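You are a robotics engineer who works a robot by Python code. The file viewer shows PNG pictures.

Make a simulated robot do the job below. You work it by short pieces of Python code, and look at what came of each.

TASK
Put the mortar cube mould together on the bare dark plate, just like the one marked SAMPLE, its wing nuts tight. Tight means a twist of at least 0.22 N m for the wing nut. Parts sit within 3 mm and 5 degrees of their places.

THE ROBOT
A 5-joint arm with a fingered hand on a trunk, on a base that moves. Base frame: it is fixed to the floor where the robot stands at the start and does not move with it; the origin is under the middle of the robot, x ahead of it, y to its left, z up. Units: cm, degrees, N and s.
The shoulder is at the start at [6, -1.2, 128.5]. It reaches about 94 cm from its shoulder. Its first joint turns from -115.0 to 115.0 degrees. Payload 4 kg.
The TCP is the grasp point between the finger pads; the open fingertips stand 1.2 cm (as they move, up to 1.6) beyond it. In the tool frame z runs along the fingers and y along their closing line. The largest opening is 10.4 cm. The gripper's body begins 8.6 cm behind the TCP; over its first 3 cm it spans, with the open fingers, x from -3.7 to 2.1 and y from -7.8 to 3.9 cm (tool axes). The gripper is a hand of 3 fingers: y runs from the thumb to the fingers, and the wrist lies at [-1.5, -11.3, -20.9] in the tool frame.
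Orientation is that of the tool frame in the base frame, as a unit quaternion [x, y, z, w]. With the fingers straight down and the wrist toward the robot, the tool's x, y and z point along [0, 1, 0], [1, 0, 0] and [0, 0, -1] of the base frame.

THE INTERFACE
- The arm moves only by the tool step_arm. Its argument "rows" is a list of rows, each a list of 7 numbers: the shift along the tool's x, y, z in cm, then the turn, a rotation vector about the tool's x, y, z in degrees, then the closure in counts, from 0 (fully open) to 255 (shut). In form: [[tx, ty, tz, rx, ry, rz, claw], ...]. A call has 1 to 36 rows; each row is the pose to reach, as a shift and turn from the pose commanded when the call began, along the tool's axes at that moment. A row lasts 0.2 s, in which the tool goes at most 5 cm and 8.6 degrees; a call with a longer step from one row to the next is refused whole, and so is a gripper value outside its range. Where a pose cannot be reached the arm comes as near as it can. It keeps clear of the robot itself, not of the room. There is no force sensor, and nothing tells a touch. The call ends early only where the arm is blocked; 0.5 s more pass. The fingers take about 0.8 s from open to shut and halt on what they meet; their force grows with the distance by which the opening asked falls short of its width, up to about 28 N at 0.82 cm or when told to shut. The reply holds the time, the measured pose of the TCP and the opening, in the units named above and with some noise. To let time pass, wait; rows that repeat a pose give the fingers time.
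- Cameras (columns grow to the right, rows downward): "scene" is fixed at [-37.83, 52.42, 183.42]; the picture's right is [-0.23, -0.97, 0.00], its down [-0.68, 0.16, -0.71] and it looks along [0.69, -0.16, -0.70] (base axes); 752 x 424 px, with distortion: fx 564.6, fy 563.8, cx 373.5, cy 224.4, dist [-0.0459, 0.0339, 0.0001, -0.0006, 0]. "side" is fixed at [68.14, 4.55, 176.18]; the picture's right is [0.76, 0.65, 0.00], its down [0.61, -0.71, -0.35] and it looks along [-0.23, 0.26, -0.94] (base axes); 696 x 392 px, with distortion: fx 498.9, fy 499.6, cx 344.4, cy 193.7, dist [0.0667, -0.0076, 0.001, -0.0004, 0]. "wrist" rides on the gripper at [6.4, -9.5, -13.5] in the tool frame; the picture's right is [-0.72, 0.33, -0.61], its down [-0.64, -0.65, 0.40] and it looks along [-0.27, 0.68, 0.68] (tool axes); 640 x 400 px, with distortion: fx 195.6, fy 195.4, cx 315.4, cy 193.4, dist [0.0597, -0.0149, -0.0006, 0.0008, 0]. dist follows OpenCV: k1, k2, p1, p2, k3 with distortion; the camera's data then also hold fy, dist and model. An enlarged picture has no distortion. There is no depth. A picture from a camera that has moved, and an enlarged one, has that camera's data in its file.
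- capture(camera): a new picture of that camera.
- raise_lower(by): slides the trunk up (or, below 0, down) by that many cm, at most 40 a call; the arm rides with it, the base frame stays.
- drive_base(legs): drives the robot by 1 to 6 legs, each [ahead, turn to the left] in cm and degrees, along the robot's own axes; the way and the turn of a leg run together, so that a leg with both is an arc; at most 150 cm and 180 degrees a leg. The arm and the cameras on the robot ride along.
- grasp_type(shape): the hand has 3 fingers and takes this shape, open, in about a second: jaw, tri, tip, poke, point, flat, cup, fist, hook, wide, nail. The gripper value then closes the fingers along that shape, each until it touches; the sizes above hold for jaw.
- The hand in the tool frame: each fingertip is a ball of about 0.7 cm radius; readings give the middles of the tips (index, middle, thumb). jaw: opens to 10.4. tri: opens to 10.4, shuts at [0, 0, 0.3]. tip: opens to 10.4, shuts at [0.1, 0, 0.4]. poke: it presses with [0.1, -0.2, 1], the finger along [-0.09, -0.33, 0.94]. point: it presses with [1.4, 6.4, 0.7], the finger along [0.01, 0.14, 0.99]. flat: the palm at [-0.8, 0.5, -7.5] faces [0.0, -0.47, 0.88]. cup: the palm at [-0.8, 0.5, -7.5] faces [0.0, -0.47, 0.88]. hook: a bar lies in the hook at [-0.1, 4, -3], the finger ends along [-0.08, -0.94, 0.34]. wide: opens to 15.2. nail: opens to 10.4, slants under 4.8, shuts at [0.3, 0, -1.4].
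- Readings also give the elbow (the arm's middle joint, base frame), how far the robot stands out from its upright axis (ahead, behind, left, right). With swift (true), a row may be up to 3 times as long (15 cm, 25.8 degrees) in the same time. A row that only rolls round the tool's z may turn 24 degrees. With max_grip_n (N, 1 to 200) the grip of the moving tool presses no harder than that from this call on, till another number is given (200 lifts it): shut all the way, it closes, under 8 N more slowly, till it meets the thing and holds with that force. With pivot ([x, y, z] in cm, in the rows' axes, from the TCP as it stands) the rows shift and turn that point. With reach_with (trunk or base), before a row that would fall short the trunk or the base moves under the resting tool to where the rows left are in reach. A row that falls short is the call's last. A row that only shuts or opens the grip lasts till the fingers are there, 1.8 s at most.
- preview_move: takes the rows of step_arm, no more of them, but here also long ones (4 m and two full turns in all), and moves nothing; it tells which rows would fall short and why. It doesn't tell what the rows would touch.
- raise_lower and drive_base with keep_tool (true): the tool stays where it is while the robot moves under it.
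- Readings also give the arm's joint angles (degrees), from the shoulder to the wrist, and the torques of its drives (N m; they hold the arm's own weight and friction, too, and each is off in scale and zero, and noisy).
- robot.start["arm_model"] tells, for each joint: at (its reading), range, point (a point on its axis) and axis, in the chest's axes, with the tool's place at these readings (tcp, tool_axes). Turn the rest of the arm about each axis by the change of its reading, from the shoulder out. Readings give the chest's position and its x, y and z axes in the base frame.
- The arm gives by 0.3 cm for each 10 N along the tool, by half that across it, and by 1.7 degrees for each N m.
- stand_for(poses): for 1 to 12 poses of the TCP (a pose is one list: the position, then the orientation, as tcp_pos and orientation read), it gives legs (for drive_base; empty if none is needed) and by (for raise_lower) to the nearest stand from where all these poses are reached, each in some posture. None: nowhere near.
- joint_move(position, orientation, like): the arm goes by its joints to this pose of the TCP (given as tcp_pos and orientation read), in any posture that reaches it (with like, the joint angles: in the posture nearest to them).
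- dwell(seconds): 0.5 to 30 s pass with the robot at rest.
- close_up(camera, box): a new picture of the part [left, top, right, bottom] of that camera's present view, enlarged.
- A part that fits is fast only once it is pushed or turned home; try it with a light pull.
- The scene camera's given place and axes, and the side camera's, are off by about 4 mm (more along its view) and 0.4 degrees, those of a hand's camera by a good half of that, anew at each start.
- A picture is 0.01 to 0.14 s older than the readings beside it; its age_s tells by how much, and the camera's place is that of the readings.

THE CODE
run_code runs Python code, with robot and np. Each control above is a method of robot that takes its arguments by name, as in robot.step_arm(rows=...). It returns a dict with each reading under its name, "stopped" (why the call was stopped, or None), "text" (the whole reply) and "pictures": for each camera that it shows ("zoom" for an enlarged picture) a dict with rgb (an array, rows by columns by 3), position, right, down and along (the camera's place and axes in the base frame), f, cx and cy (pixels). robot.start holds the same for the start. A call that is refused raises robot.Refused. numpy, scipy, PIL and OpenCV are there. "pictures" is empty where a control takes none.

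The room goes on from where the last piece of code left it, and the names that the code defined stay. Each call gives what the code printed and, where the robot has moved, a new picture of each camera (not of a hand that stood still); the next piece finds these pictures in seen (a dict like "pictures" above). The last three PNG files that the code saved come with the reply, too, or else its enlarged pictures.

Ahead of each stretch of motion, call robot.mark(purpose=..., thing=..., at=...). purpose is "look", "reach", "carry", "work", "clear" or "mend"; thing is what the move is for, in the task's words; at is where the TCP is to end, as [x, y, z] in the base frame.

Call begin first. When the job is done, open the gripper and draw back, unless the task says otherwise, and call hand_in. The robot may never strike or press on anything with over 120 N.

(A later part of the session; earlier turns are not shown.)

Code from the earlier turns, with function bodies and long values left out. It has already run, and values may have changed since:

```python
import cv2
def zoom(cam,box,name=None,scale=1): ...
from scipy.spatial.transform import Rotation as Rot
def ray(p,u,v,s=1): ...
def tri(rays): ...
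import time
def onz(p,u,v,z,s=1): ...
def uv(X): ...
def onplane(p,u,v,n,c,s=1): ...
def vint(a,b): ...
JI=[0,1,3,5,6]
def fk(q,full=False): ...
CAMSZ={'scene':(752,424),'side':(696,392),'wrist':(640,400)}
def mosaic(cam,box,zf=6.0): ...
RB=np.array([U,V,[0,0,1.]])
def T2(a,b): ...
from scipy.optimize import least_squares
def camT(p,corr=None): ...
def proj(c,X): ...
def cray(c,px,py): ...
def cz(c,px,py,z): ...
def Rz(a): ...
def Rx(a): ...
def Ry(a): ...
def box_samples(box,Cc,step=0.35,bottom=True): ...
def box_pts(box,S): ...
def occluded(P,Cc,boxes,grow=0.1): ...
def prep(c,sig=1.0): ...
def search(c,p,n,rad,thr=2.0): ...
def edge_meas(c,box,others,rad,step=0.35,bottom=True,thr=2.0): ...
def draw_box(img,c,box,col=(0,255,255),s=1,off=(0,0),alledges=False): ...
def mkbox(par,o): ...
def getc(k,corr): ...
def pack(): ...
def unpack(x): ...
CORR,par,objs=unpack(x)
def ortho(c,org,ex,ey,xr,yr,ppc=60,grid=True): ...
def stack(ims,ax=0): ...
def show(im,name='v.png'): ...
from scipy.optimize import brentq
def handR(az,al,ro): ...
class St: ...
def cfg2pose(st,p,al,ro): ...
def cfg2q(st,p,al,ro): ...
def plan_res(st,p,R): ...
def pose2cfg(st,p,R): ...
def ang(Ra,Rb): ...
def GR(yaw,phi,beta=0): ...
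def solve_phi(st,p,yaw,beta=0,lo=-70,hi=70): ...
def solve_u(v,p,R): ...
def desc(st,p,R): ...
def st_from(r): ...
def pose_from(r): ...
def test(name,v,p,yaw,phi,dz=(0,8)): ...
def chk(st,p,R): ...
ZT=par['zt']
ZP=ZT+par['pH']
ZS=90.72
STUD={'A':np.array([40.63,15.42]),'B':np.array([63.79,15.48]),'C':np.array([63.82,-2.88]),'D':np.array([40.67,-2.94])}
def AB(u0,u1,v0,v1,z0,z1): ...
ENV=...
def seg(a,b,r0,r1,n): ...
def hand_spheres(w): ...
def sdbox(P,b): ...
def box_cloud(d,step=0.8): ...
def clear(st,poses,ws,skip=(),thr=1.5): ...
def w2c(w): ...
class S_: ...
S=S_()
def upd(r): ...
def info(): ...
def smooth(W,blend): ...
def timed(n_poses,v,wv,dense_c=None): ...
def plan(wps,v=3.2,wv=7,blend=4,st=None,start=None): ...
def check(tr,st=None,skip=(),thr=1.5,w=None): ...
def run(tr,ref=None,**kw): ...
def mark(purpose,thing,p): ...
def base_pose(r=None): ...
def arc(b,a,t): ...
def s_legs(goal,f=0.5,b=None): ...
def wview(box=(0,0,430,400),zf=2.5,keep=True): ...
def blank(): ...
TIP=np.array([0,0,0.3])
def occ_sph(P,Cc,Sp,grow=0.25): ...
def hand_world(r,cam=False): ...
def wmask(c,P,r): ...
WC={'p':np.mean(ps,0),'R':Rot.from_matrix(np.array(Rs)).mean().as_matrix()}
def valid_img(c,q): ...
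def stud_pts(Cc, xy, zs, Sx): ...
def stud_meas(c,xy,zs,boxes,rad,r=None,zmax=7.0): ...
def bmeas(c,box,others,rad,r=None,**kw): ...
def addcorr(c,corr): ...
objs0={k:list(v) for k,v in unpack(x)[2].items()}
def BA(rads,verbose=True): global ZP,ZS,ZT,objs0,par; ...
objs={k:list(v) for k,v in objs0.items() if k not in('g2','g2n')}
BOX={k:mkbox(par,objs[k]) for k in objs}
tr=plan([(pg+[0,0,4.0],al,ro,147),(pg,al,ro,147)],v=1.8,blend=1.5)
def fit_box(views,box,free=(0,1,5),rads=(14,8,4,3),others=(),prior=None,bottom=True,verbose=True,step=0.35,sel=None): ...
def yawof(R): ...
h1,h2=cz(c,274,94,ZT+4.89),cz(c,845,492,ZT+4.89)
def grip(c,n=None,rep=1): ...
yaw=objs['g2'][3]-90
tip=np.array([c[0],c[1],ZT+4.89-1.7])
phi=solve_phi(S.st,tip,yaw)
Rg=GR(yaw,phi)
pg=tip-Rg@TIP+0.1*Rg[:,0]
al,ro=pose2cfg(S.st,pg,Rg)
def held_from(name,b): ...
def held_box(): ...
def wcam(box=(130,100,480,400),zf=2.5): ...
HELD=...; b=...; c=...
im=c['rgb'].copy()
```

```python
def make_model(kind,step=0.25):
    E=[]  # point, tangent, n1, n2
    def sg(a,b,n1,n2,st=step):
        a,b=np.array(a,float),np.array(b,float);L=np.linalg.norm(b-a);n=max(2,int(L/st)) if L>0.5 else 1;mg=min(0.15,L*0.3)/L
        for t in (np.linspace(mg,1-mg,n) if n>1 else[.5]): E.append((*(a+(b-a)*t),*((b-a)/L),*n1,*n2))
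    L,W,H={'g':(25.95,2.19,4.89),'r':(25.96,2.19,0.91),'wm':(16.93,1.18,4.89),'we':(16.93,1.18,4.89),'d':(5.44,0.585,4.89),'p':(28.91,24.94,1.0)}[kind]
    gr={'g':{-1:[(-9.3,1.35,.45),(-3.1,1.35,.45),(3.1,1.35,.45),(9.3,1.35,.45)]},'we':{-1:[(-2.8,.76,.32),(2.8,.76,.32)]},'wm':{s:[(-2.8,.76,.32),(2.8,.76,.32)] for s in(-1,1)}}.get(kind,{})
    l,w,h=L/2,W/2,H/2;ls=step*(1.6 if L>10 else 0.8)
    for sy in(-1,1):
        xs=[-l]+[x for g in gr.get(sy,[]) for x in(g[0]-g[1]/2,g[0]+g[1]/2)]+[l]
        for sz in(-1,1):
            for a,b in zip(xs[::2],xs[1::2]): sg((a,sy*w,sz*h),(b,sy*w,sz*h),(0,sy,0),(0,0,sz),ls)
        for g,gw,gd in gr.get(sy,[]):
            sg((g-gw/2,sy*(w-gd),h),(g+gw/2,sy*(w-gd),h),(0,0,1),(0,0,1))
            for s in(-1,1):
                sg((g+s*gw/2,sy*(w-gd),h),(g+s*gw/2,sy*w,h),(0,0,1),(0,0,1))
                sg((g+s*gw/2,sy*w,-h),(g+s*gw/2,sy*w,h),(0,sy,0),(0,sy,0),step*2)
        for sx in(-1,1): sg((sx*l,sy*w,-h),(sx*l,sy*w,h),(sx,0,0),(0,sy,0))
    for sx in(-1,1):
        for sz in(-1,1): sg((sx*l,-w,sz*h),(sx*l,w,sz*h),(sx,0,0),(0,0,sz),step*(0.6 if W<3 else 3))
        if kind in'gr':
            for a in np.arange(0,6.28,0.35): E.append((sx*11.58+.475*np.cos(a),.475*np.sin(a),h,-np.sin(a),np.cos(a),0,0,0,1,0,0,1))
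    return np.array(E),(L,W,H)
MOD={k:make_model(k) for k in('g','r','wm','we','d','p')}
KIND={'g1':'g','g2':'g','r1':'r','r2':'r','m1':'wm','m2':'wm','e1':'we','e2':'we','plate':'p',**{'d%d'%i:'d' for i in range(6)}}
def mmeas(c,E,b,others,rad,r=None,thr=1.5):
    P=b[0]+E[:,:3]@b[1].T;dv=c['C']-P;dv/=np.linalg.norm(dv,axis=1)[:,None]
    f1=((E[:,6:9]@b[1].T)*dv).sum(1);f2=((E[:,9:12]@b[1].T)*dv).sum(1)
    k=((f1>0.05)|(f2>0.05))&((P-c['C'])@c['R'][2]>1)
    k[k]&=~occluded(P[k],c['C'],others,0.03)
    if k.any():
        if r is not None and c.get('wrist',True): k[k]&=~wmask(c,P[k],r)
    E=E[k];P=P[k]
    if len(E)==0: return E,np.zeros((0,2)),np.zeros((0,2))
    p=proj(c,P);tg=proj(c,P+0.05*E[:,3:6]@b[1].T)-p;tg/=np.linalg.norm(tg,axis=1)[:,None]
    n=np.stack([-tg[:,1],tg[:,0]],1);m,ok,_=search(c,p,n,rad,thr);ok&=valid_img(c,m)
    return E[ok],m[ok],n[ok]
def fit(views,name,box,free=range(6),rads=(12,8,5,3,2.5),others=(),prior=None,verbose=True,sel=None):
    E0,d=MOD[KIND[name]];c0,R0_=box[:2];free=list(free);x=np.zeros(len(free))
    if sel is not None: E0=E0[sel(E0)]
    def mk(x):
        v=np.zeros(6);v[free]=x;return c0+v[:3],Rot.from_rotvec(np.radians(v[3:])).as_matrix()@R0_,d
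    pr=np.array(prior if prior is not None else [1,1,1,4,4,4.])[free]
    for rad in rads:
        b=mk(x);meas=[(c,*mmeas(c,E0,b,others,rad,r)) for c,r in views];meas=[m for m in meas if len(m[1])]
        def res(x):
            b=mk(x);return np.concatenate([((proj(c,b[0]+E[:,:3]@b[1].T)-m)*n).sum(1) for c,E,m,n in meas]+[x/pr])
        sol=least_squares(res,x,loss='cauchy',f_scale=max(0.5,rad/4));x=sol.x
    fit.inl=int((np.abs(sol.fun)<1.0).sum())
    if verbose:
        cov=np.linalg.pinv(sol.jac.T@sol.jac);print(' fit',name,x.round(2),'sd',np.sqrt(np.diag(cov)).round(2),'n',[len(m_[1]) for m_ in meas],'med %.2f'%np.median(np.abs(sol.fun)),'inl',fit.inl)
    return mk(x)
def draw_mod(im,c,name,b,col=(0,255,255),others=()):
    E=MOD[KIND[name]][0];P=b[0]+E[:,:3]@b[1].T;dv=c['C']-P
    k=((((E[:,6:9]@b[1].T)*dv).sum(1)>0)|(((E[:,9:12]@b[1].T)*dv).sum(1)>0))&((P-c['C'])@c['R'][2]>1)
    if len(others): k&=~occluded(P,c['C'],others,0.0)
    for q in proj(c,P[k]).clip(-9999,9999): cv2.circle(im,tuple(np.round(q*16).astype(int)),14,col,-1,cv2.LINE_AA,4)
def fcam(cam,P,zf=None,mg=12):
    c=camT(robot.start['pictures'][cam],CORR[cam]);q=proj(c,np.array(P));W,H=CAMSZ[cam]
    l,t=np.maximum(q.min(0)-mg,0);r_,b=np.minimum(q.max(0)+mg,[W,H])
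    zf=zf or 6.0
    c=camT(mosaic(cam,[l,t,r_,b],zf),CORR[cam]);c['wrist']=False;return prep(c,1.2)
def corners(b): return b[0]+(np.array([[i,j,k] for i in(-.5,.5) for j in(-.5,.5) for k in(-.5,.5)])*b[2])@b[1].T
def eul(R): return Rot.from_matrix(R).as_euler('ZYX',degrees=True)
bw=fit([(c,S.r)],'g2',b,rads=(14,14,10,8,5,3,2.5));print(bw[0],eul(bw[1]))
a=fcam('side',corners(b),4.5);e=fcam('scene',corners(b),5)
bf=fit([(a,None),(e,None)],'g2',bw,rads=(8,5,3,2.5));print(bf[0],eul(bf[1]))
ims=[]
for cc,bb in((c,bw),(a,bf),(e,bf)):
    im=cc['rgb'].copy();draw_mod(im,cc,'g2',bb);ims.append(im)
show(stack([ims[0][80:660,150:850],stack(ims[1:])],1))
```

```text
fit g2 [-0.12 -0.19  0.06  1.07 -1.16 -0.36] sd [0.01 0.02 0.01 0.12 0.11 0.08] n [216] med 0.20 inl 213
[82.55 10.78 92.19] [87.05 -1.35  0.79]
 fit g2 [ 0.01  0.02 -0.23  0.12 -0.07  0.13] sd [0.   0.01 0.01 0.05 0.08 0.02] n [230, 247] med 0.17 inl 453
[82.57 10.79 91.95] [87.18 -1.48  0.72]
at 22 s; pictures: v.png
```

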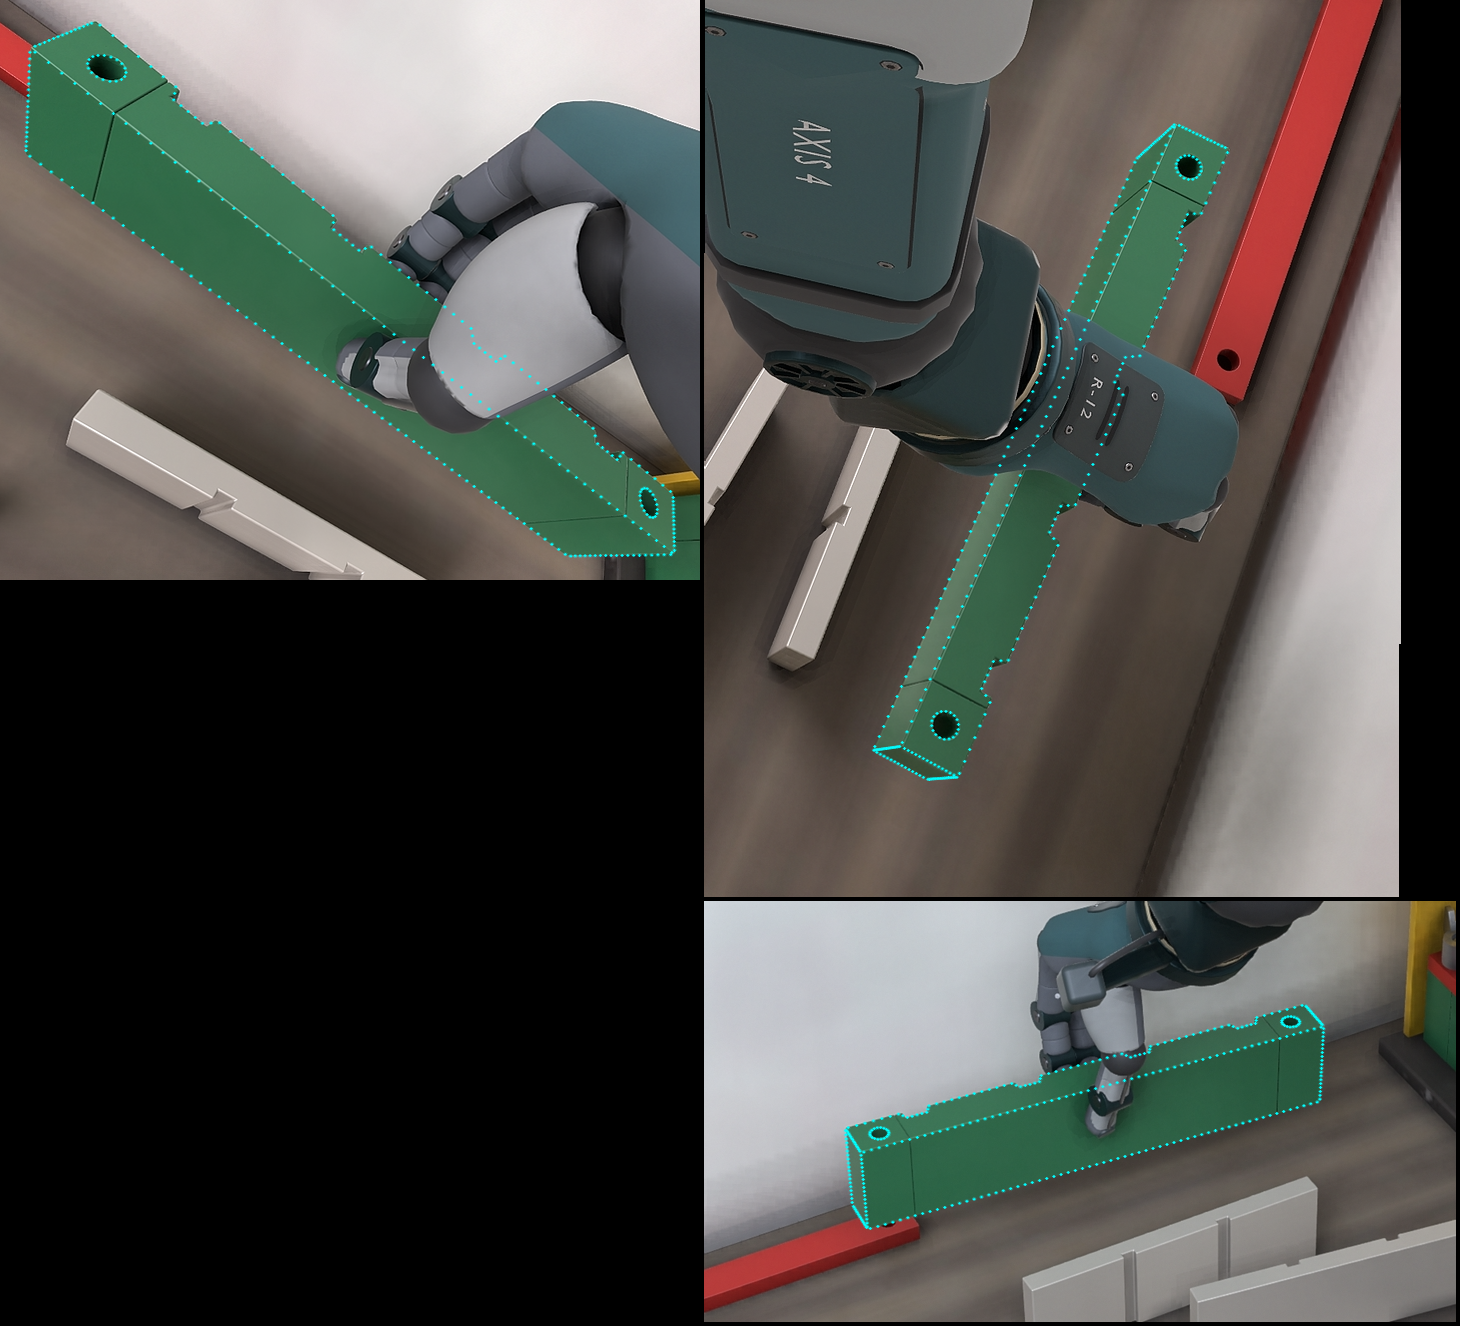

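```python
def fit_held(c,b=None,rads=(14,14,10,8,5,3,2.5),others=(),extra=()):
    global HELD
    b=fit([(c,S.r),*extra],HELD[0],b or held_box(),rads=rads,others=others);HELD=held_from(HELD[0],b)
    print('  held: pos',b[0],'ypr',eul(b[1]),'in tool',HELD[1]);return b
HELD=held_from('g2',bw)
PC=np.array([-0.1,0,0.3])
def swivel(H,a):  # part turned about the tool's y through the pinch
    M=Ry(a);return (H[0],PC+M@(H[1]-PC),M@H[2],H[3])
Rf=GR(-90,40);stf=St(solve_u(0.3,(52.4,15.6,86.5),Rf),0.3);alf,rof=pose2cfg(stf,(52.4,15.6,86.5),Rf);print(stf,alf,rof)
def ladder(E,al,ro,H,end=1,n=14,st=None):
    st=st or S.st
    R=handR(0,al,ro);atot=brentq(lambda a:(R@swivel(H,a)[2])[2,0],-80,80);out=[]
    for a in np.linspace(0,atot,n):
        h=swivel(H,a);e=h[1]+h[2]@np.array([end*h[3][0]/2,0,-h[3][2]/2]);p=np.array(E,float)
        for _ in range(20):
            R,az=cfg2pose(st,p,al,ro);p=np.array(E)-R@e
        out.append((p,R,h))
    return out,atot
lad,atot=ladder((57.5,-4.0,ZP),alf,rof,HELD);print('total',atot)
H0=HELD
for p,R,h in lad[::3]+lad[-1:]:
    HELD=h;print(p,eul(R@h[2]),cfg2q(S.st,p,alf,rof).round(),clear(S.st,[(p,R)],[2.0],thr=3))
HELD=H0
P0=lad[0][0]
trA=plan([((76,10,101),22,20,None),((60,4,104.5),-20,85,None),(P0+[0,0,6],alf,rof,None),(P0+[0,0,0.8],alf,rof,None)],v=2.8,wv=5.5,blend=5);check(trA,thr=3,w=2)
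```

```text
St(41.97,0.30,h=0.00,z=147.4) -52.2810771862353 125.6415158784564
total 45.285474535441274
[53.88  1.43 94.53] [-55.73  45.2   -2.63] [  1.  86.  86.  61. 126.] {'held-table': (0.97, 0), 'held-plate': (-0.04, 0)}
[52.35  2.68 93.12] [-52.3   34.77  -1.64] [ -2.  88.  86.  58. 126.] {'held-table': (0.98, 0), 'held-plate': (-0.03, 0)}
[50.94  3.63 91.38] [-49.54  24.34  -0.87] [ -4.  90.  86.  56. 126.] {'held-table': (0.99, 0), 'held-plate': (-0.02, 0)}
[49.77  4.31 89.38] [-47.43  13.91  -0.22] [ -6.  93.  84.  55. 126.] {'held-table': (1.0, 0), 'held-studA': (0.06, 0), 'held-plate': (-0.0, 0)}
[48.92  4.74 87.17] [-46.     3.48   0.37] [ -7.  97.  81.  55. 126.] {'held-table': (0.99, 0), 'held-studA': (-0.02, 0), 'plate': (2.62, 0, 0), 'held-plate': (-0.01, 0)}
[48.71  4.83 86.41] [-45.68   0.     0.57] [ -8.  98.  79.  55. 126.] {'table': (2.86, 0, 0), 'held-table': (0.99, 0), 'held-studA': (0.25, 0), 'plate': (1.86, 0, 0), 'held-plate': (-0.01, 0)}
32 rows q [-10.  59.  87. -26.  12.] [  1.  84. 113.  61. 126.] OK {'held-studC': (1.53, 26), 'held-table': (1.77, 31), 'held-plate': (0.76, 31)}
at 22 s; pictures: none, as the robot has not moved
```

```python
E=(55.3,-4.3,ZP)
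lad,atot=ladder(E,alf,rof,HELD);H0=HELD
for p,R,h in lad[::4]+lad[-2:]:
    HELD=h;print(p,eul(R@h[2]),clear(S.st,[(p,R)],[2.0],thr=3,skip=('table','plate')))
HELD=H0
P0=lad[0][0]
trA=plan([((76,10,101),22,20,None),((59,4,105),-20,85,None),(P0+[0,0,7],alf,rof,None),(P0+[0,0,1.0],alf,rof,None)],v=2.8,wv=5.5,blend=5)
if check(trA,thr=3,w=2):
    run(trA);info()
    c=wcam();b=fit_held(c,others=[]);print('slip',np.degrees(Rot.from_matrix(HELD[2]@H0[2].T).as_rotvec()))
    im=c['rgb'].copy();draw_mod(im,c,'g2',b);draw_mod(im,c,'plate',BOX['plate']);show(im)
```

```text
[51.75  1.17 94.53] [-56.48  45.2   -2.63] {}
[49.72  2.78 92.57] [-51.78  31.3   -1.36] {}
[47.96  3.84 90.07] [-48.3   17.39  -0.43] {'held-studA': (0.82, 0)}
[46.73  4.45 87.17] [-46.08   3.48   0.37] {'held-studA': (1.69, 0)}
[46.73  4.45 87.17] [-46.08   3.48   0.37] {'held-studA': (1.69, 0)}
[46.52  4.54 86.41] [-45.74   0.     0.57] {'held-studA': (1.84, 0)}
33 rows q [-10.  58.  88. -26.  12.] [  2.  83. 115.  57. 126.] OK {'held-table': (1.97, 32), 'held-plate': (0.96, 32)}
err p [ 0.09  0.03 -0.38] rot [ 0.03 -0.02  0.14]
t 28.8 St(27.49,0.17,h=-0.62,z=147.3) p [51.84  1.2  95.15] al,ro [-52.3 125.6] planres 0.03 w 1.51 q [  1.8  83.9  91.   57.5 125.7] tq [ -0.34 -14.5   -0.08   1.8   -0.08] tips [ 0.49  1.53  0.26 -1.2   1.49  0.47 -0.01 -1.63  0.31]
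 fit g2 [-0.36  0.47  0.05 -3.23 -4.42 -0.08] sd [0.03 0.01 0.03 0.15 0.15 0.2 ] n [149] med 0.35 inl 144
  held: pos [51.03  2.43 94.77] ypr [-54.71  40.04  -0.11] in tool [-0.88 -0.12  1.23]
slip [ 1.19  5.28 -0.89]
at 29 s; pictures: scene, wrist, side, v.png
```

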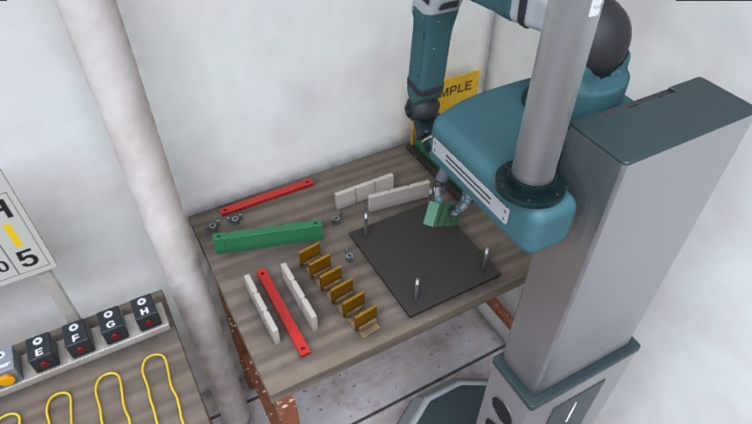

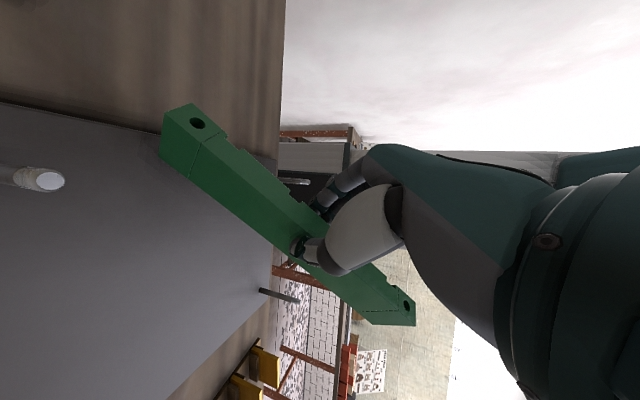

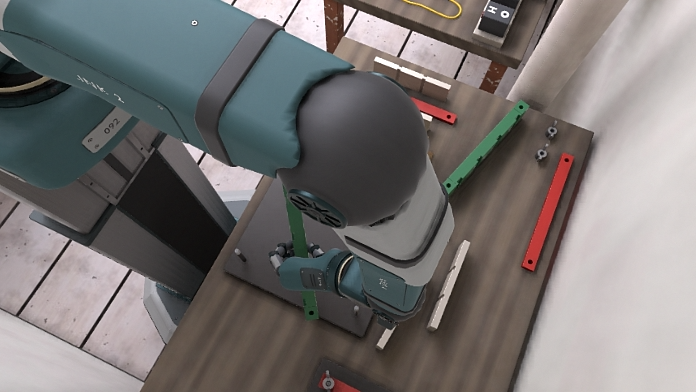

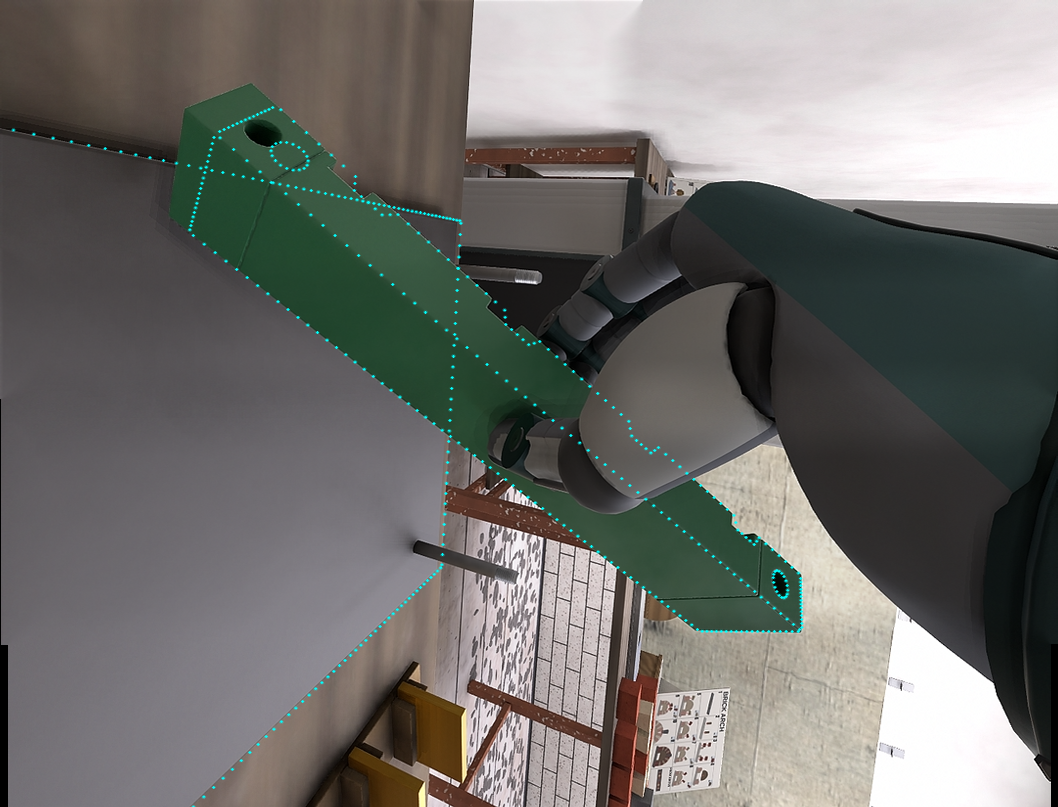

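```python
def score(c,name,b,r,others=()):
    E,m,n=mmeas(c,MOD[KIND[name]][0],b,others,3,r)
    if len(E)==0: return 0
    e=((proj(c,b[0]+E[:,:3]@b[1].T)-m)*n).sum(1);return int((np.abs(e)<1).sum())
def fit_held(c,sw=(0,-3,3,-6,6),yw=(0,),rads=(14,10,6,3,2.5),others=(),H=None,extra=()):
    global HELD
    H=H or HELD;best=(-1,None)
    for a in sw:
        for y in yw:
            h=swivel(H,a);M=Rz(y);b=(S.p+S.R@(PC+M@(h[1]-PC)),S.R@M@h[2],h[3])
            try: b=fit([(c,S.r),*extra],H[0],b,rads=rads,others=others,verbose=False)
            except Exception as e: continue
            if fit.inl>best[0]: best=(fit.inl,b)
    b=fit([(c,S.r),*extra],H[0],best[1],rads=(3,2.5),others=others);HELD=held_from(H[0],b)
    print('  held: pos',b[0],'ypr',eul(b[1]),'in tool',HELD[1],'slip',np.degrees(Rot.from_matrix(HELD[2]@H[2].T).as_rotvec()));return b
b=fit_held(c,sw=(0,4,8,12),H=H0)
print(corners(b)[:,2].min()-ZP)
im=c['rgb'].copy();draw_mod(im,c,'g2',b);show(im[50:700,100:900])
```

```text
fit g2 [-0.   -0.01 -0.01  0.06  0.05 -0.08] sd [0.01 0.01 0.02 0.13 0.11 0.14] n [197] med 0.21 inl 188
  held: pos [51.64  1.9  94.48] ypr [-55.83  41.1   -1.44] in tool [-0.08 -0.28  0.95] slip [ 0.6   4.16 -0.11]
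0.906634900256833
at 29 s; pictures: v.png
```

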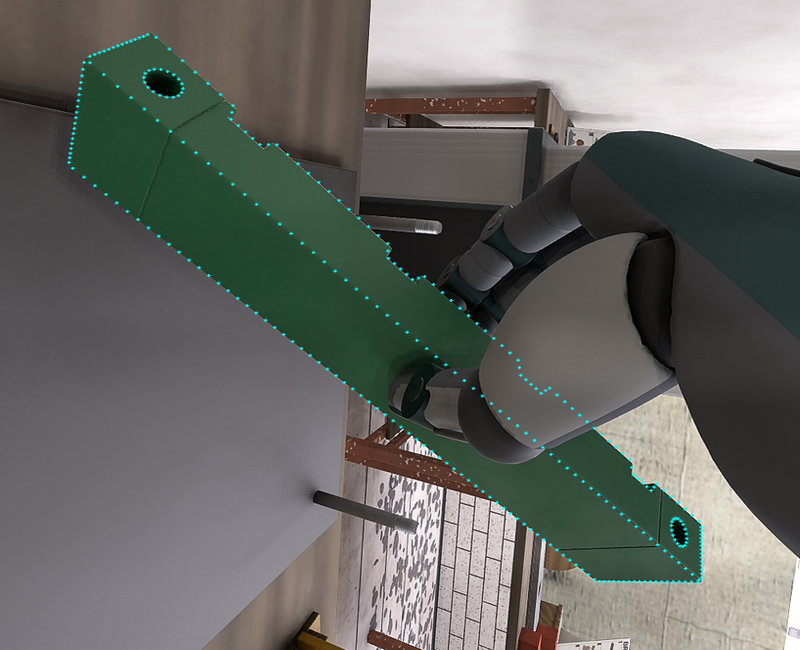

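```python
E=b[0]+b[1]@np.array([b[2][0]/2,0,-b[2][2]/2]);E[2]=ZP;print(E)
lad,atot=ladder(E,alf,rof,HELD,n=15);H0=HELD
for p,R,h in lad[-6:]:
    HELD=h;print(p,eul(R@h[2]),clear(S.st,[(p,R)],[2.0],thr=3,skip=('table','plate')))
HELD=H0
tr=[((S.p+lad[0][0])/2,lad[0][1],255)]+[(p,R,255) for p,R,h in lad]
mark('work','green side wall',lad[-1][0])
run(tr);info();HELD=lad[-1][2]
c=wcam((60,40,480,400));b=fit_held(c,sw=(0,-3,3),yw=(0,-4,4));print(corners(b)[::2,2]-ZP)
im=c['rgb'].copy();draw_mod(im,c,'g2',b);draw_mod(im,c,'plate',BOX['plate']);show(im)
```

```text
[56.18 -4.9  83.18]
[48.39  3.59 89.63] [-48.78  14.68   0.36] {'held-studA': (0.49, 0)}
[48.1   3.74 89.02] [-48.27  11.74   0.53] {'held-studA': (0.51, 0)}
[47.84  3.87 88.39] [-47.81   8.81   0.69] {'held-studA': (0.71, 0)}
[47.61  3.99 87.75] [-47.42   5.87   0.84] {'held-studA': (0.91, 0)}
[47.41  4.09 87.09] [-47.08   2.94   1.  ] {'held-studA': (1.08, 0), 'studC': (2.73, 0, 42)}
[47.24  4.17 86.43] [-46.81   0.     1.16] {'held-studA': (1.18, 0), 'studC': (2.49, 0, 42)}
time_s: 31.6
tcp_pos: [45.52, 16.47, 89.27]
orientation: [0.908, -0.241, -0.33, -0.089]
grip_width: 1.52
shape: jaw
fingertips: [[0.49, 1.53, 0.26], [-1.2, 1.49, 0.47], [-0.01, -1.63, 0.31]]
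joint angles: [-4.9, 93.1, 0.0, 86.6, 0.0, 52.4, 125.7]
joint torques: [-0.64, -13.26, -0.03, 0.6, -0.05, 1.68, -0.13]
elbow: [57.88, 19.07, 141.66]
out of reach, approached as far as the arm can: row 13 (row 13: the arm can't take that pose from this posture; short by 0.7 cm and 1.0 degrees)
joints allow a turn about the tool's z of: [0.0, 0.0]
trunk travel left (down, up): [-98.6, 0.4]
robot x, y, heading: [20.54, 5.77, 14.8]
stands out: [49.2, 28.6, 32.6, 32.6]
chest position: [20.62, 6.02, 147.34]
chest axes: [[0.9665, 0.2568, -0.0002], [-0.2568, 0.9665, -0.0003], [0.0002, 0.0003, 1.0]]
t 31.6 St(27.48,0.22,h=-0.62,z=147.3) p [48.27  3.71 89.27] al,ro [-52.2 125.5] planres -0.03 w 1.52 q [ -4.9  93.1  86.6  52.4 125.7] tq [ -0.64 -13.26   0.6    1.68  -0.13] tips [ 0.49  1.53  0.26 -1.2   1.49  0.47 -0.01 -1.63  0.31]
 fit g2 [ 0.01  0.02  0.01 -0.52  0.35  0.09] sd [0.02 0.01 0.02 0.38 0.23 0.11] n [104] med 0.15 inl 95
  held: pos [48.59  4.35 88.96] ypr [-42.27   2.87   7.41] in tool [ 0.02 -0.68  0.39] slip [ 0.9  -2.9  -8.42]
[3.87 4.15 2.57 2.85]
at 32 s; pictures: scene, wrist, side, v.png
```

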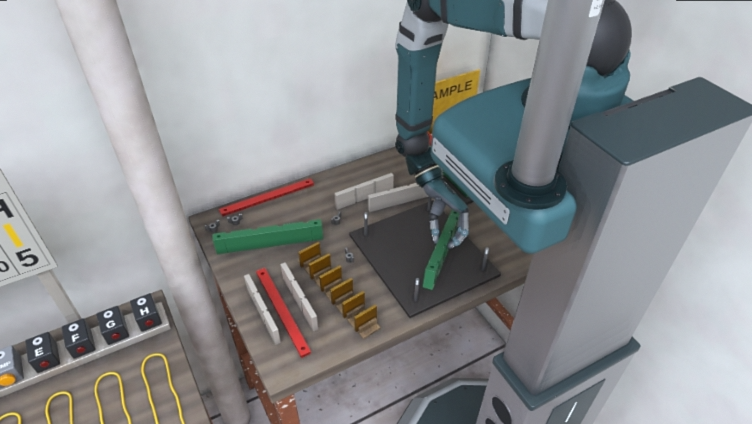

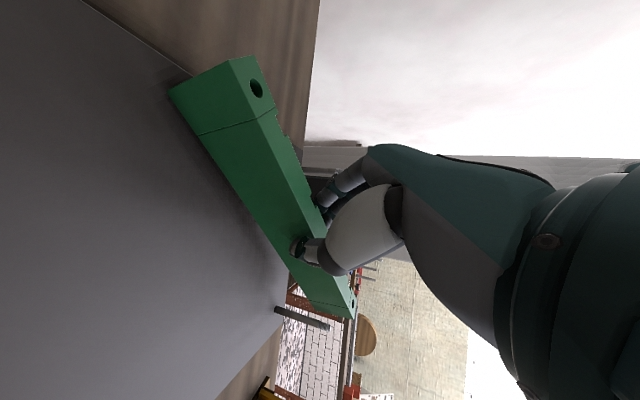

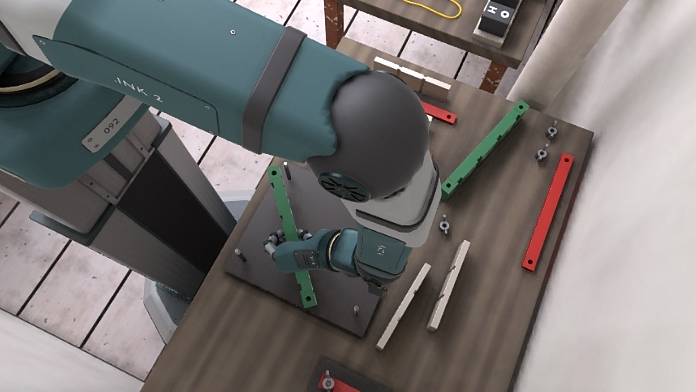

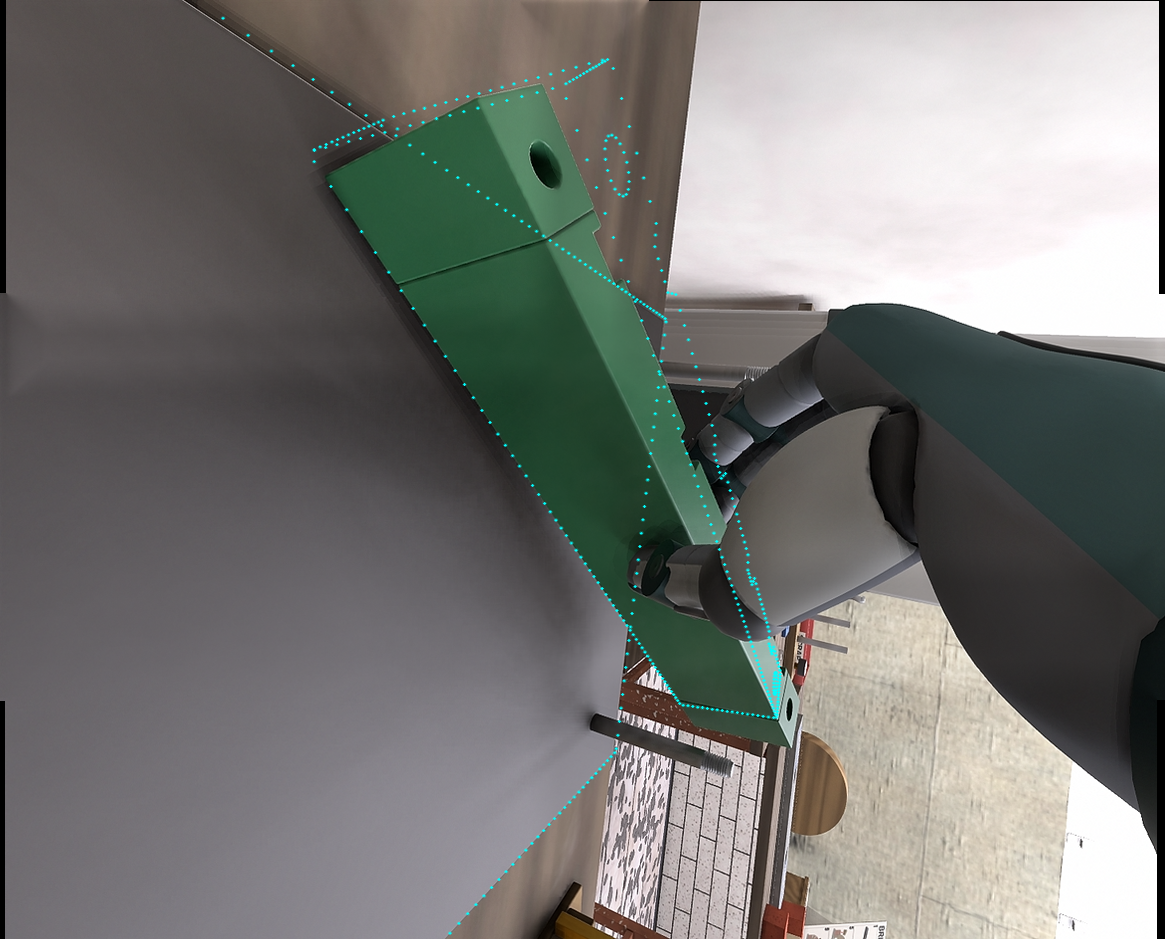

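```python
HELD=lad[10][2];b=fit_held(c,sw=(0,-3,3,-6),yw=(0,-4,4));print(corners(b)[::2,2]-ZP,sdbox(b[0]+box_cloud(b[2],0.3)@b[1].T,ENV['studA']).min())
def pv(row):
    r=robot.preview_move(rows=[list(map(float,row))+[float(round(S.c))]]);return np.array(r['fingertips at the last pose, as now bent (base frame)'],float)@RB.T,r
def read_cmd(D=300):
    F0,r0=pv([0,0,0,0,0,0]);ax=[];Fm=[F0]
    for i in range(3):
        e=np.zeros(6);e[i]=D;a_=pv(e)[0];b_=pv(-e)[0];ax.append((a_-b_).mean(0)/(2*D));Fm.append((a_+b_)/2)
    u_,_,v_=np.linalg.svd(np.array(ax).T);R=u_@v_
    p=(np.mean(Fm,0)-np.array(S.r['fingertips'])@R.T).mean(0)
    return p,R,r0
t0=time.time();pc,Rc,r0=read_cmd();print(time.time()-t0,r0['text'])
print('cmd',pc,'meas',S.p,np.degrees(Rot.from_matrix(Rc@S.R.T).as_rotvec()))
Js=np.array([[*st_from(l).J,st_from(l).h] for l in S.log[2:]]);print(Js.mean(0),Js.std(0))
stm=St(*Js.mean(0)[[0,1,3,2]]);print(plan_res(stm,pc,Rc),plan_res(stm,S.p,S.R))
im=c['rgb'].copy();draw_mod(im,c,'g2',b);show(im[50:800,250:900])
```

```text
fit g2 [-0.   -0.   -0.    0.02 -0.01 -0.01] sd [0.01 0.01 0.01 0.12 0.09 0.08] n [200] med 0.18 inl 201
  held: pos [48.1   4.29 88.23] ypr [-48.11  11.05   0.66] in tool [ 0.26 -0.29  1.14] slip [-0.19  0.68 -0.15]
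[5.13 5.15 0.15 0.18] 0.4276093957362977
Traceback (most recent call last):
  File "code32", line 12, in <module>
    t0=time.time();pc,Rc,r0=read_cmd();print(time.time()-t0,r0['text'])
                            ~~~~~~~~^^
  File "code32", line 8, in read_cmd
    e=np.zeros(6);e[i]=D;a_=pv(e)[0];b_=pv(-e)[0];ax.append((a_-b_).mean(0)/(2*D));Fm.append((a_+b_)/2)
                            ~~^^^
  File "code32", line 4, in pv
    r=robot.preview_move(rows=[list(map(float,row))+[float(round(S.c))]]);return np.array(r['fingertips at the last pose, as now bent (base frame)'],float)@RB.T,r
Refused: 300.0 is not a number from -150 to 150
at 32 s; pictures: scene, wrist, side
```

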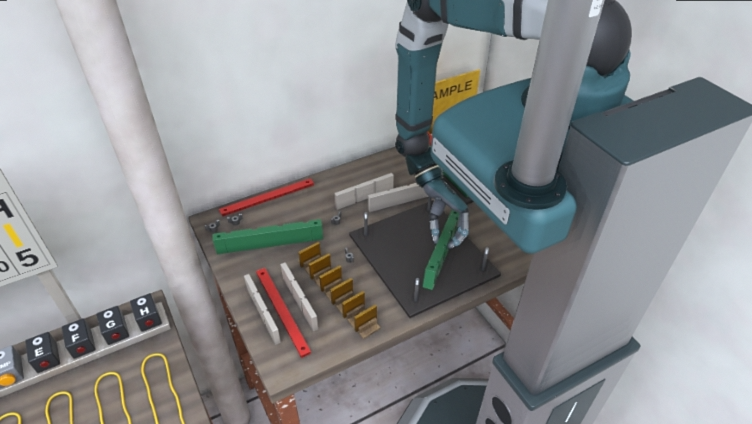

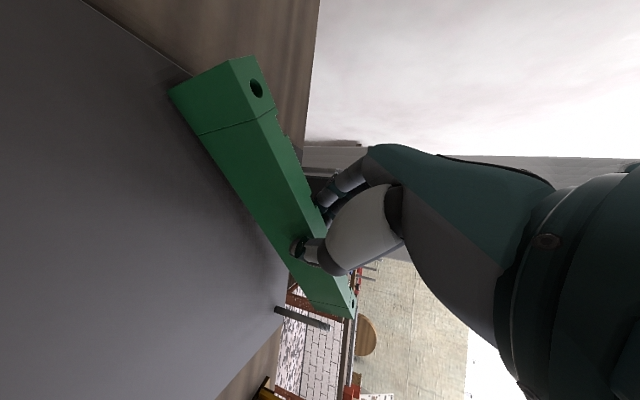

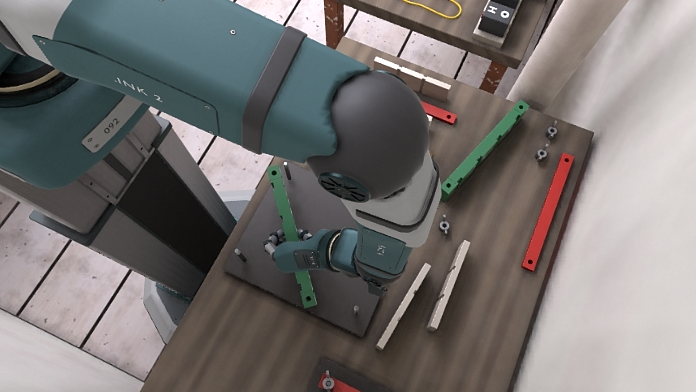

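```python
t0=time.time();pc,Rc,r0=read_cmd(140);print(time.time()-t0,r0['text'])
print('cmd',pc,'meas',S.p,np.degrees(Rot.from_matrix(Rc@S.R.T).as_rotvec()))
Js=np.array([[*st_from(l).J,st_from(l).h] for l in S.log[2:]]);print(Js.mean(0),Js.std(0))
stm=St(*Js.mean(0)[[0,1,3,2]]);print(plan_res(stm,pc,Rc),plan_res(stm,S.p,S.R))
for a in(-3,-2,-1,-.5,.5,1,2,3):
    rv=Rc.T@np.array([0,0,a]);print(a,pv([0,0,0,*rv])[1]['text'].split('\n')[0][:150])
```

```text
5.551896333694458 every row is in reach
fingertips at the last pose, as now bent (base frame): [[44.8, 15.1, 88.7], [43.7, 15.8, 89.7], [46.0, 18.0, 89.0]]
cmd [48.18  3.76 89.24] meas [48.27  3.71 89.27] [-0.11  0.06 -0.01]
[ 27.47   0.2  147.34  -0.62] [0.03 0.02 0.02 0.  ]
0.02694017366461086 -0.015137713425085925
-3 every row is in reach
-2 every row is in reach
-1 every row is in reach
-0.5 every row is in reach
0.5 every row is in reach
1 every row is in reach
2 every row is in reach
3 every row is in reach
at 32 s; pictures: scene, wrist, side
```

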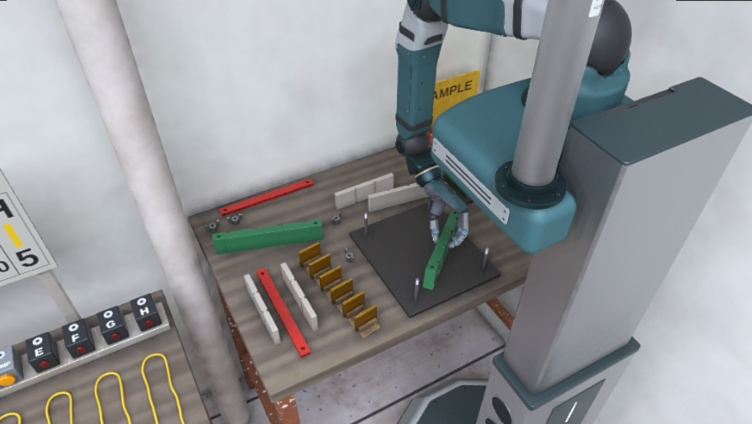

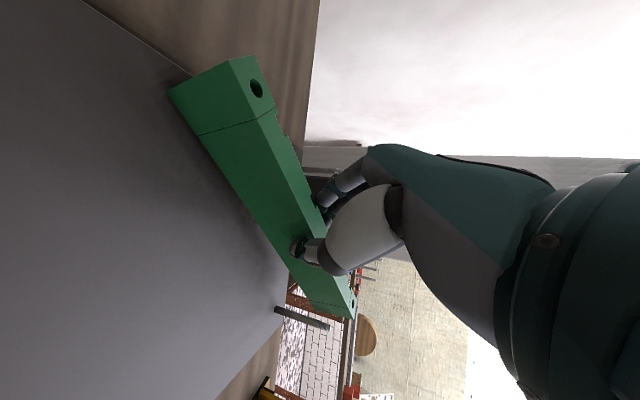

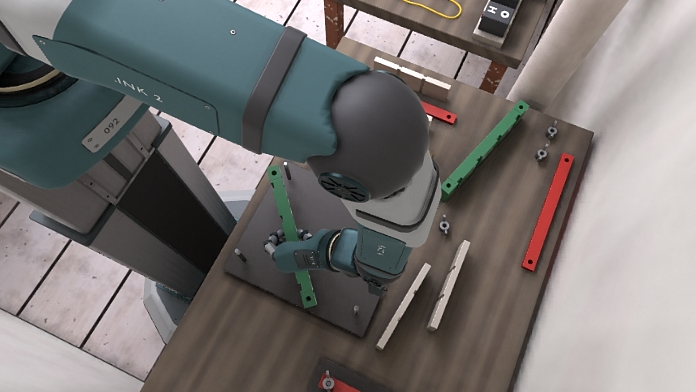

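```python
def rows_of(tr,ref=None):
    p0,R0_=ref if ref else(S.p,S.R)
    return [[*map(float,R0_.T@(p-p0)),*map(float,np.degrees(Rot.from_matrix(R0_.T@R).as_rotvec())),float(round(c))] for p,R,c in tr]
def prev(tr,ref=None):
    out=[]
    for i in range(0,len(tr),36):
        t=robot.preview_move(rows=rows_of(tr[i:i+36],ref))['text'].split('\n')[0];out.append(t)
    return out
E=b[0]+b[1]@np.array([b[2][0]/2,0,-b[2][2]/2]);print(E)
lad2,atot=ladder(E,alf,rof,HELD,n=5);H0=HELD
for p,R,h in lad2:
    HELD=h;print(p,eul(R@h[2]),clear(S.st,[(p,R)],[2.0],thr=3,skip=('table','plate')))
HELD=H0
tr=[(p,R,255) for p,R,h in lad2[1:]];print(prev(tr))
for dz in(1,2,3,5,8): print(dz,prev([(S.p-[0,0,dz],S.R,255)]))
print([l['text'] for l in S.log[-2:-1]])
```

```text
[56.31 -4.82 83.34]
[48.29  3.73 89.27] [-48.23  11.06   0.52] {'held-studA': (0.38, 0)}
[48.04  3.86 88.69] [-47.8    8.3    0.65] {'held-studA': (0.57, 0)}
[47.82  3.97 88.09] [-47.42   5.53   0.79] {'held-studA': (0.77, 0)}
[47.62  4.07 87.48] [-47.09   2.77   0.93] {'held-studA': (0.95, 0), 'studC': (2.92, 0, 42)}
[47.45  4.15 86.86] [-46.81   0.     1.06] {'held-studA': (1.05, 0), 'studC': (2.66, 0, 42)}
['every row is in reach']
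1 ['every row is in reach']
2 ['every row is in reach']
3 ['every row is in reach']
5 ['every row is in reach']
8 ['every row is in reach']
["time_s: 28.8\ntcp_pos: [49.63, 15.01, 95.15]\norientation: [0.893, -0.293, -0.325, -0.107]\ngrip_width: 1.51\nshape: jaw\nfingertips: [[0.49, 1.53, 0.26], [-1.2, 1.49, 0.47], [-0.01, -1.63, 0.31]]\njoint angles: [1.8, 83.9, 0.0, 91.0, 0.0, 57.5, 125.7]\njoint torques: [-0.34, -14.5, -0.19, -0.08, -0.01, 1.8, -0.08]\nelbow: [59.67, 15.22, 147.23]\njoints allow a turn about the tool's z of: [0.0, 0.0]\ntrunk travel left (down, up): [-98.6, 0.4]\nrobot x, y, heading: [20.54, 5.77, 14.8]\nstands out: [52.6, 28.6, 32.6, 32.6]\nchest position: [20.64, 5.98, 147.34]\nchest axes: [[0.9665, 0.2568, -0.0003], [-0.2568, 0.9665, 0.0001], [0.0003, 0.0, 1.0]]"]
at 32 s; pictures: scene, wrist, side
```

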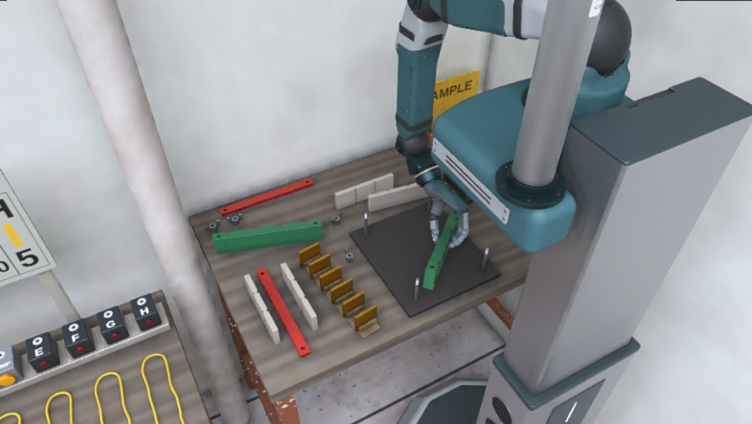

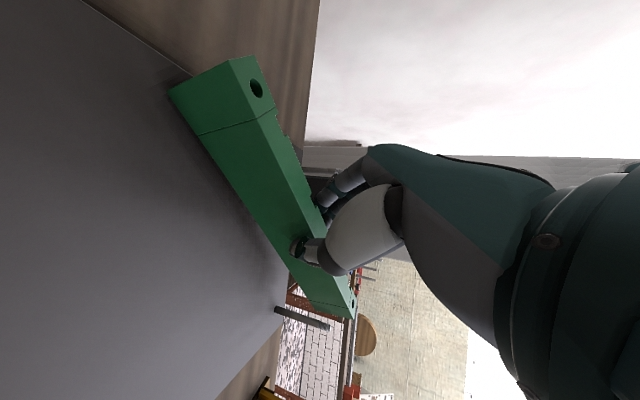

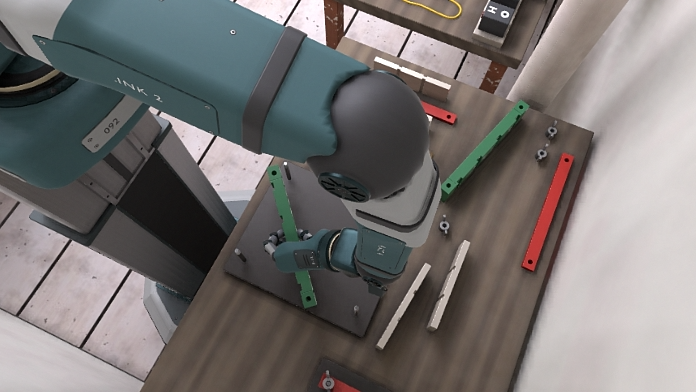

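```python
S.stl=[[*st_from(l).J,st_from(l).h] for l in S.log[2:]]
def upd(r,base=False):
    S.r=r;s=st_from(r)
    if base: S.stl=[]
    S.stl.append([*s.J,s.h]);m=np.mean(S.stl[-12:],0);S.st=St(m[0],m[1],m[3],m[2] if abs(m[2]-s.J[2])<0.25 else s.J[2])
    S.mp,S.mR=pose_from(r);S.log.append({k:v for k,v in r.items() if k!='pictures'})
    if r.get('stopped'): print('STOPPED:',r['stopped'])
def sync():
    S.p,S.R,_=read_cmd(140);print(' sync: meas-cmd',S.mp-S.p,np.degrees(Rot.from_matrix(S.mR@S.R.T).as_rotvec()),'planres %.2f'%plan_res(S.st,S.p,S.R))
def info():
    r=S.r;print('t',r['time_s'],S.st,'p',S.p,'meas-cmd',S.mp-S.p,np.degrees(Rot.from_matrix(S.mR@S.R.T).as_rotvec()),'w',r['grip_width'],'q',np.array(r['joint angles'])[JI],'tq',np.array(r['joint torques'])[JI],'tips',np.array(r['fingertips']).ravel())
def run(tr,**kw):
    nch=int(np.ceil(len(tr)/36));sz=int(np.ceil(len(tr)/nch))
    for i in range(0,len(tr),sz):
        ch=tr[i:i+sz];r=robot.step_arm(rows=rows_of(ch),**kw);upd(r);S.c=ch[-1][2];S.p,S.R=np.array(ch[-1][0]),ch[-1][1]
        if r['stopped'] or 'short by' in r['text']:
            print([l for l in r['text'].split('\n') if 'short' in l or 'block' in l]);sync();return False
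    return True
def drive(legs,**kw):
    r=robot.drive_base(legs=legs,**kw);upd(r,True);print('base',base_pose());sync();return r
S.p,S.R=pc,Rc;S.mp,S.mR=pose_from(S.r);S.st=stm
def wcam(box=(130,100,480,400),zf=2.5):
    m=mosaic('wrist',list(box),zf);c0=camT(m);c=addcorr(c0,CORR['wrist'])
    c['tR']=c0['R'].T@WC['R'];c['tp']=c0['C']-c['tR']@WC['p'];c['r']=S.r;return prep(c,1.0)
def locate(c,names=None,studs='ABCD',rads=(6,4,3,2.5),extra=(),verbose=True,pri=(.12,.12,.12,.15,.15,.15)):
    names=list(BOX) if names is None else names;x=np.zeros(6);hb=[(c['tp']+c['tR']@HELD[1],c['tR']@HELD[2],np.array(HELD[3])+0.2)] if HELD else[]
    for rad in rads:
        cc=addcorr(c,x);meas=[]
        for k in names:
            E,m,n=mmeas(cc,MOD[KIND[k]][0],BOX[k],[BOX[j] for j in BOX if j!=k]+hb+list(extra),rad,c['r'])
            if len(E)>3: meas.append((k,BOX[k][0]+E[:,:3]@BOX[k][1].T,m,n,1.0))
        for k in studs:
            Sx,m,n=stud_meas(cc,STUD[k],ZS,list(BOX.values())+hb+list(extra),rad,c['r'])
            if len(Sx)>3: meas.append((k,stud_pts(cc['C'],STUD[k],ZS,Sx),m,n,1.5))
        def res(x):
            cc=addcorr(c,x);return np.concatenate([w*((proj(cc,P)-m)*n).sum(1) for k,P,m,n,w in meas]+[x/np.array(pri)*0.7])
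        sol=least_squares(res,x,loss='cauchy',f_scale=max(0.7,rad/4));x=sol.x
    cc=addcorr(c,x);dR=cc['R'].T@c['R'];cc['tR']=dR@c['tR'];cc['tp']=cc['C']+dR@(c['tp']-c['C'])
    if verbose: print(' locate',x.round(2),{k:(len(m),round(float(np.median(np.abs(((proj(cc,P)-m)*n).sum(1)))),1)) for k,P,m,n,w in meas},'tcp-cmd',cc['tp']-S.p,np.degrees(Rot.from_matrix(cc['tR']@S.R.T).as_rotvec()))
    return cc
def fit_held(c,sw=(0,-3,3),yw=(0,),rads=(14,10,6,3,2.5),others=(),H=None,extra=()):
    global HELD
    H=H or HELD;best=(-1,None);p,R=c['tp'],c['tR']
    for a in sw:
        for y in yw:
            h=swivel(H,a);M=Rz(y);b=(p+R@(PC+M@(h[1]-PC)),R@M@h[2],h[3])
            try: b=fit([(c,c['r']),*extra],H[0],b,rads=rads,others=others,verbose=False)
            except Exception as e: continue
            if fit.inl>best[0]: best=(fit.inl,b)
    b=fit([(c,c['r']),*extra],H[0],best[1],rads=(3,2.5),others=others);HELD=(H[0],R.T@(b[0]-p),R.T@b[1],b[2])
    print('  held: pos',b[0],'ypr',eul(b[1]),'in tool',HELD[1],'slip',np.degrees(Rot.from_matrix(HELD[2]@H[2].T).as_rotvec()));return b
tr=[(p,R,255) for p,R,h in lad2[1:]]
ok=run(tr);HELD=lad2[-1][2];info()
if ok:
    mark('carry','green side wall',(52.4,15.6,86.6))
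    tr=plan([(S.p+[-0.3,-0.3,10.3],alf,rof,None)],v=2.0);check(tr,w=2);run(tr);info()
    c=wcam((60,0,480,400));b=fit_held(c,sw=(0,-3,3,-6),yw=(0,))
    im=c['rgb'].copy();draw_mod(im,c,'g2',b);draw_mod(im,c,'plate',BOX['plate']);show(im)
```

```text
t 32.8 St(27.46,0.19,h=-0.62,z=147.3) p [47.45  4.15 86.86] meas-cmd [-0.07 -0.05  0.14] [ 0.02  0.21 -0.17] w 1.53 q [ -6.1  97.   82.9  52.4 125.6] tq [ -0.28 -12.33   0.4    1.23  -0.12] tips [ 0.49  1.53  0.26 -1.2   1.49  0.47 -0.08 -1.56  0.35]
8 rows q [ -6.  80.  84.  50. 126.] [ -5.  97. 102.  52. 126.] OK {'held-studA': (1.07, 0), 'held-plate': (0.57, 0)}
t 34.8 St(27.45,0.19,h=-0.62,z=147.3) p [47.15  3.85 97.16] meas-cmd [ 0.17  0.01 -0.02] [ 0.22  0.01 -0.06] w 1.53 q [ -5.4  79.5 102.5  50.3 125.5] tq [ -0.97 -13.76   1.24   1.94   0.01] tips [ 0.49  1.53  0.26 -1.17  1.44  0.3  -0.08 -1.56  0.35]
 fit g2 [ 0.01  0.    0.01 -0.06  0.04  0.02] sd [0.01 0.01 0.01 0.11 0.1  0.08] n [197] med 0.23 inl 194
  held: pos [46.96  4.3  96.03] ypr [-47.57   6.3    0.69] in tool [ 0.4  -0.16  1.16] slip [-0.14 -6.26  0.09]
at 35 s; pictures: scene, wrist, side, v.png
```

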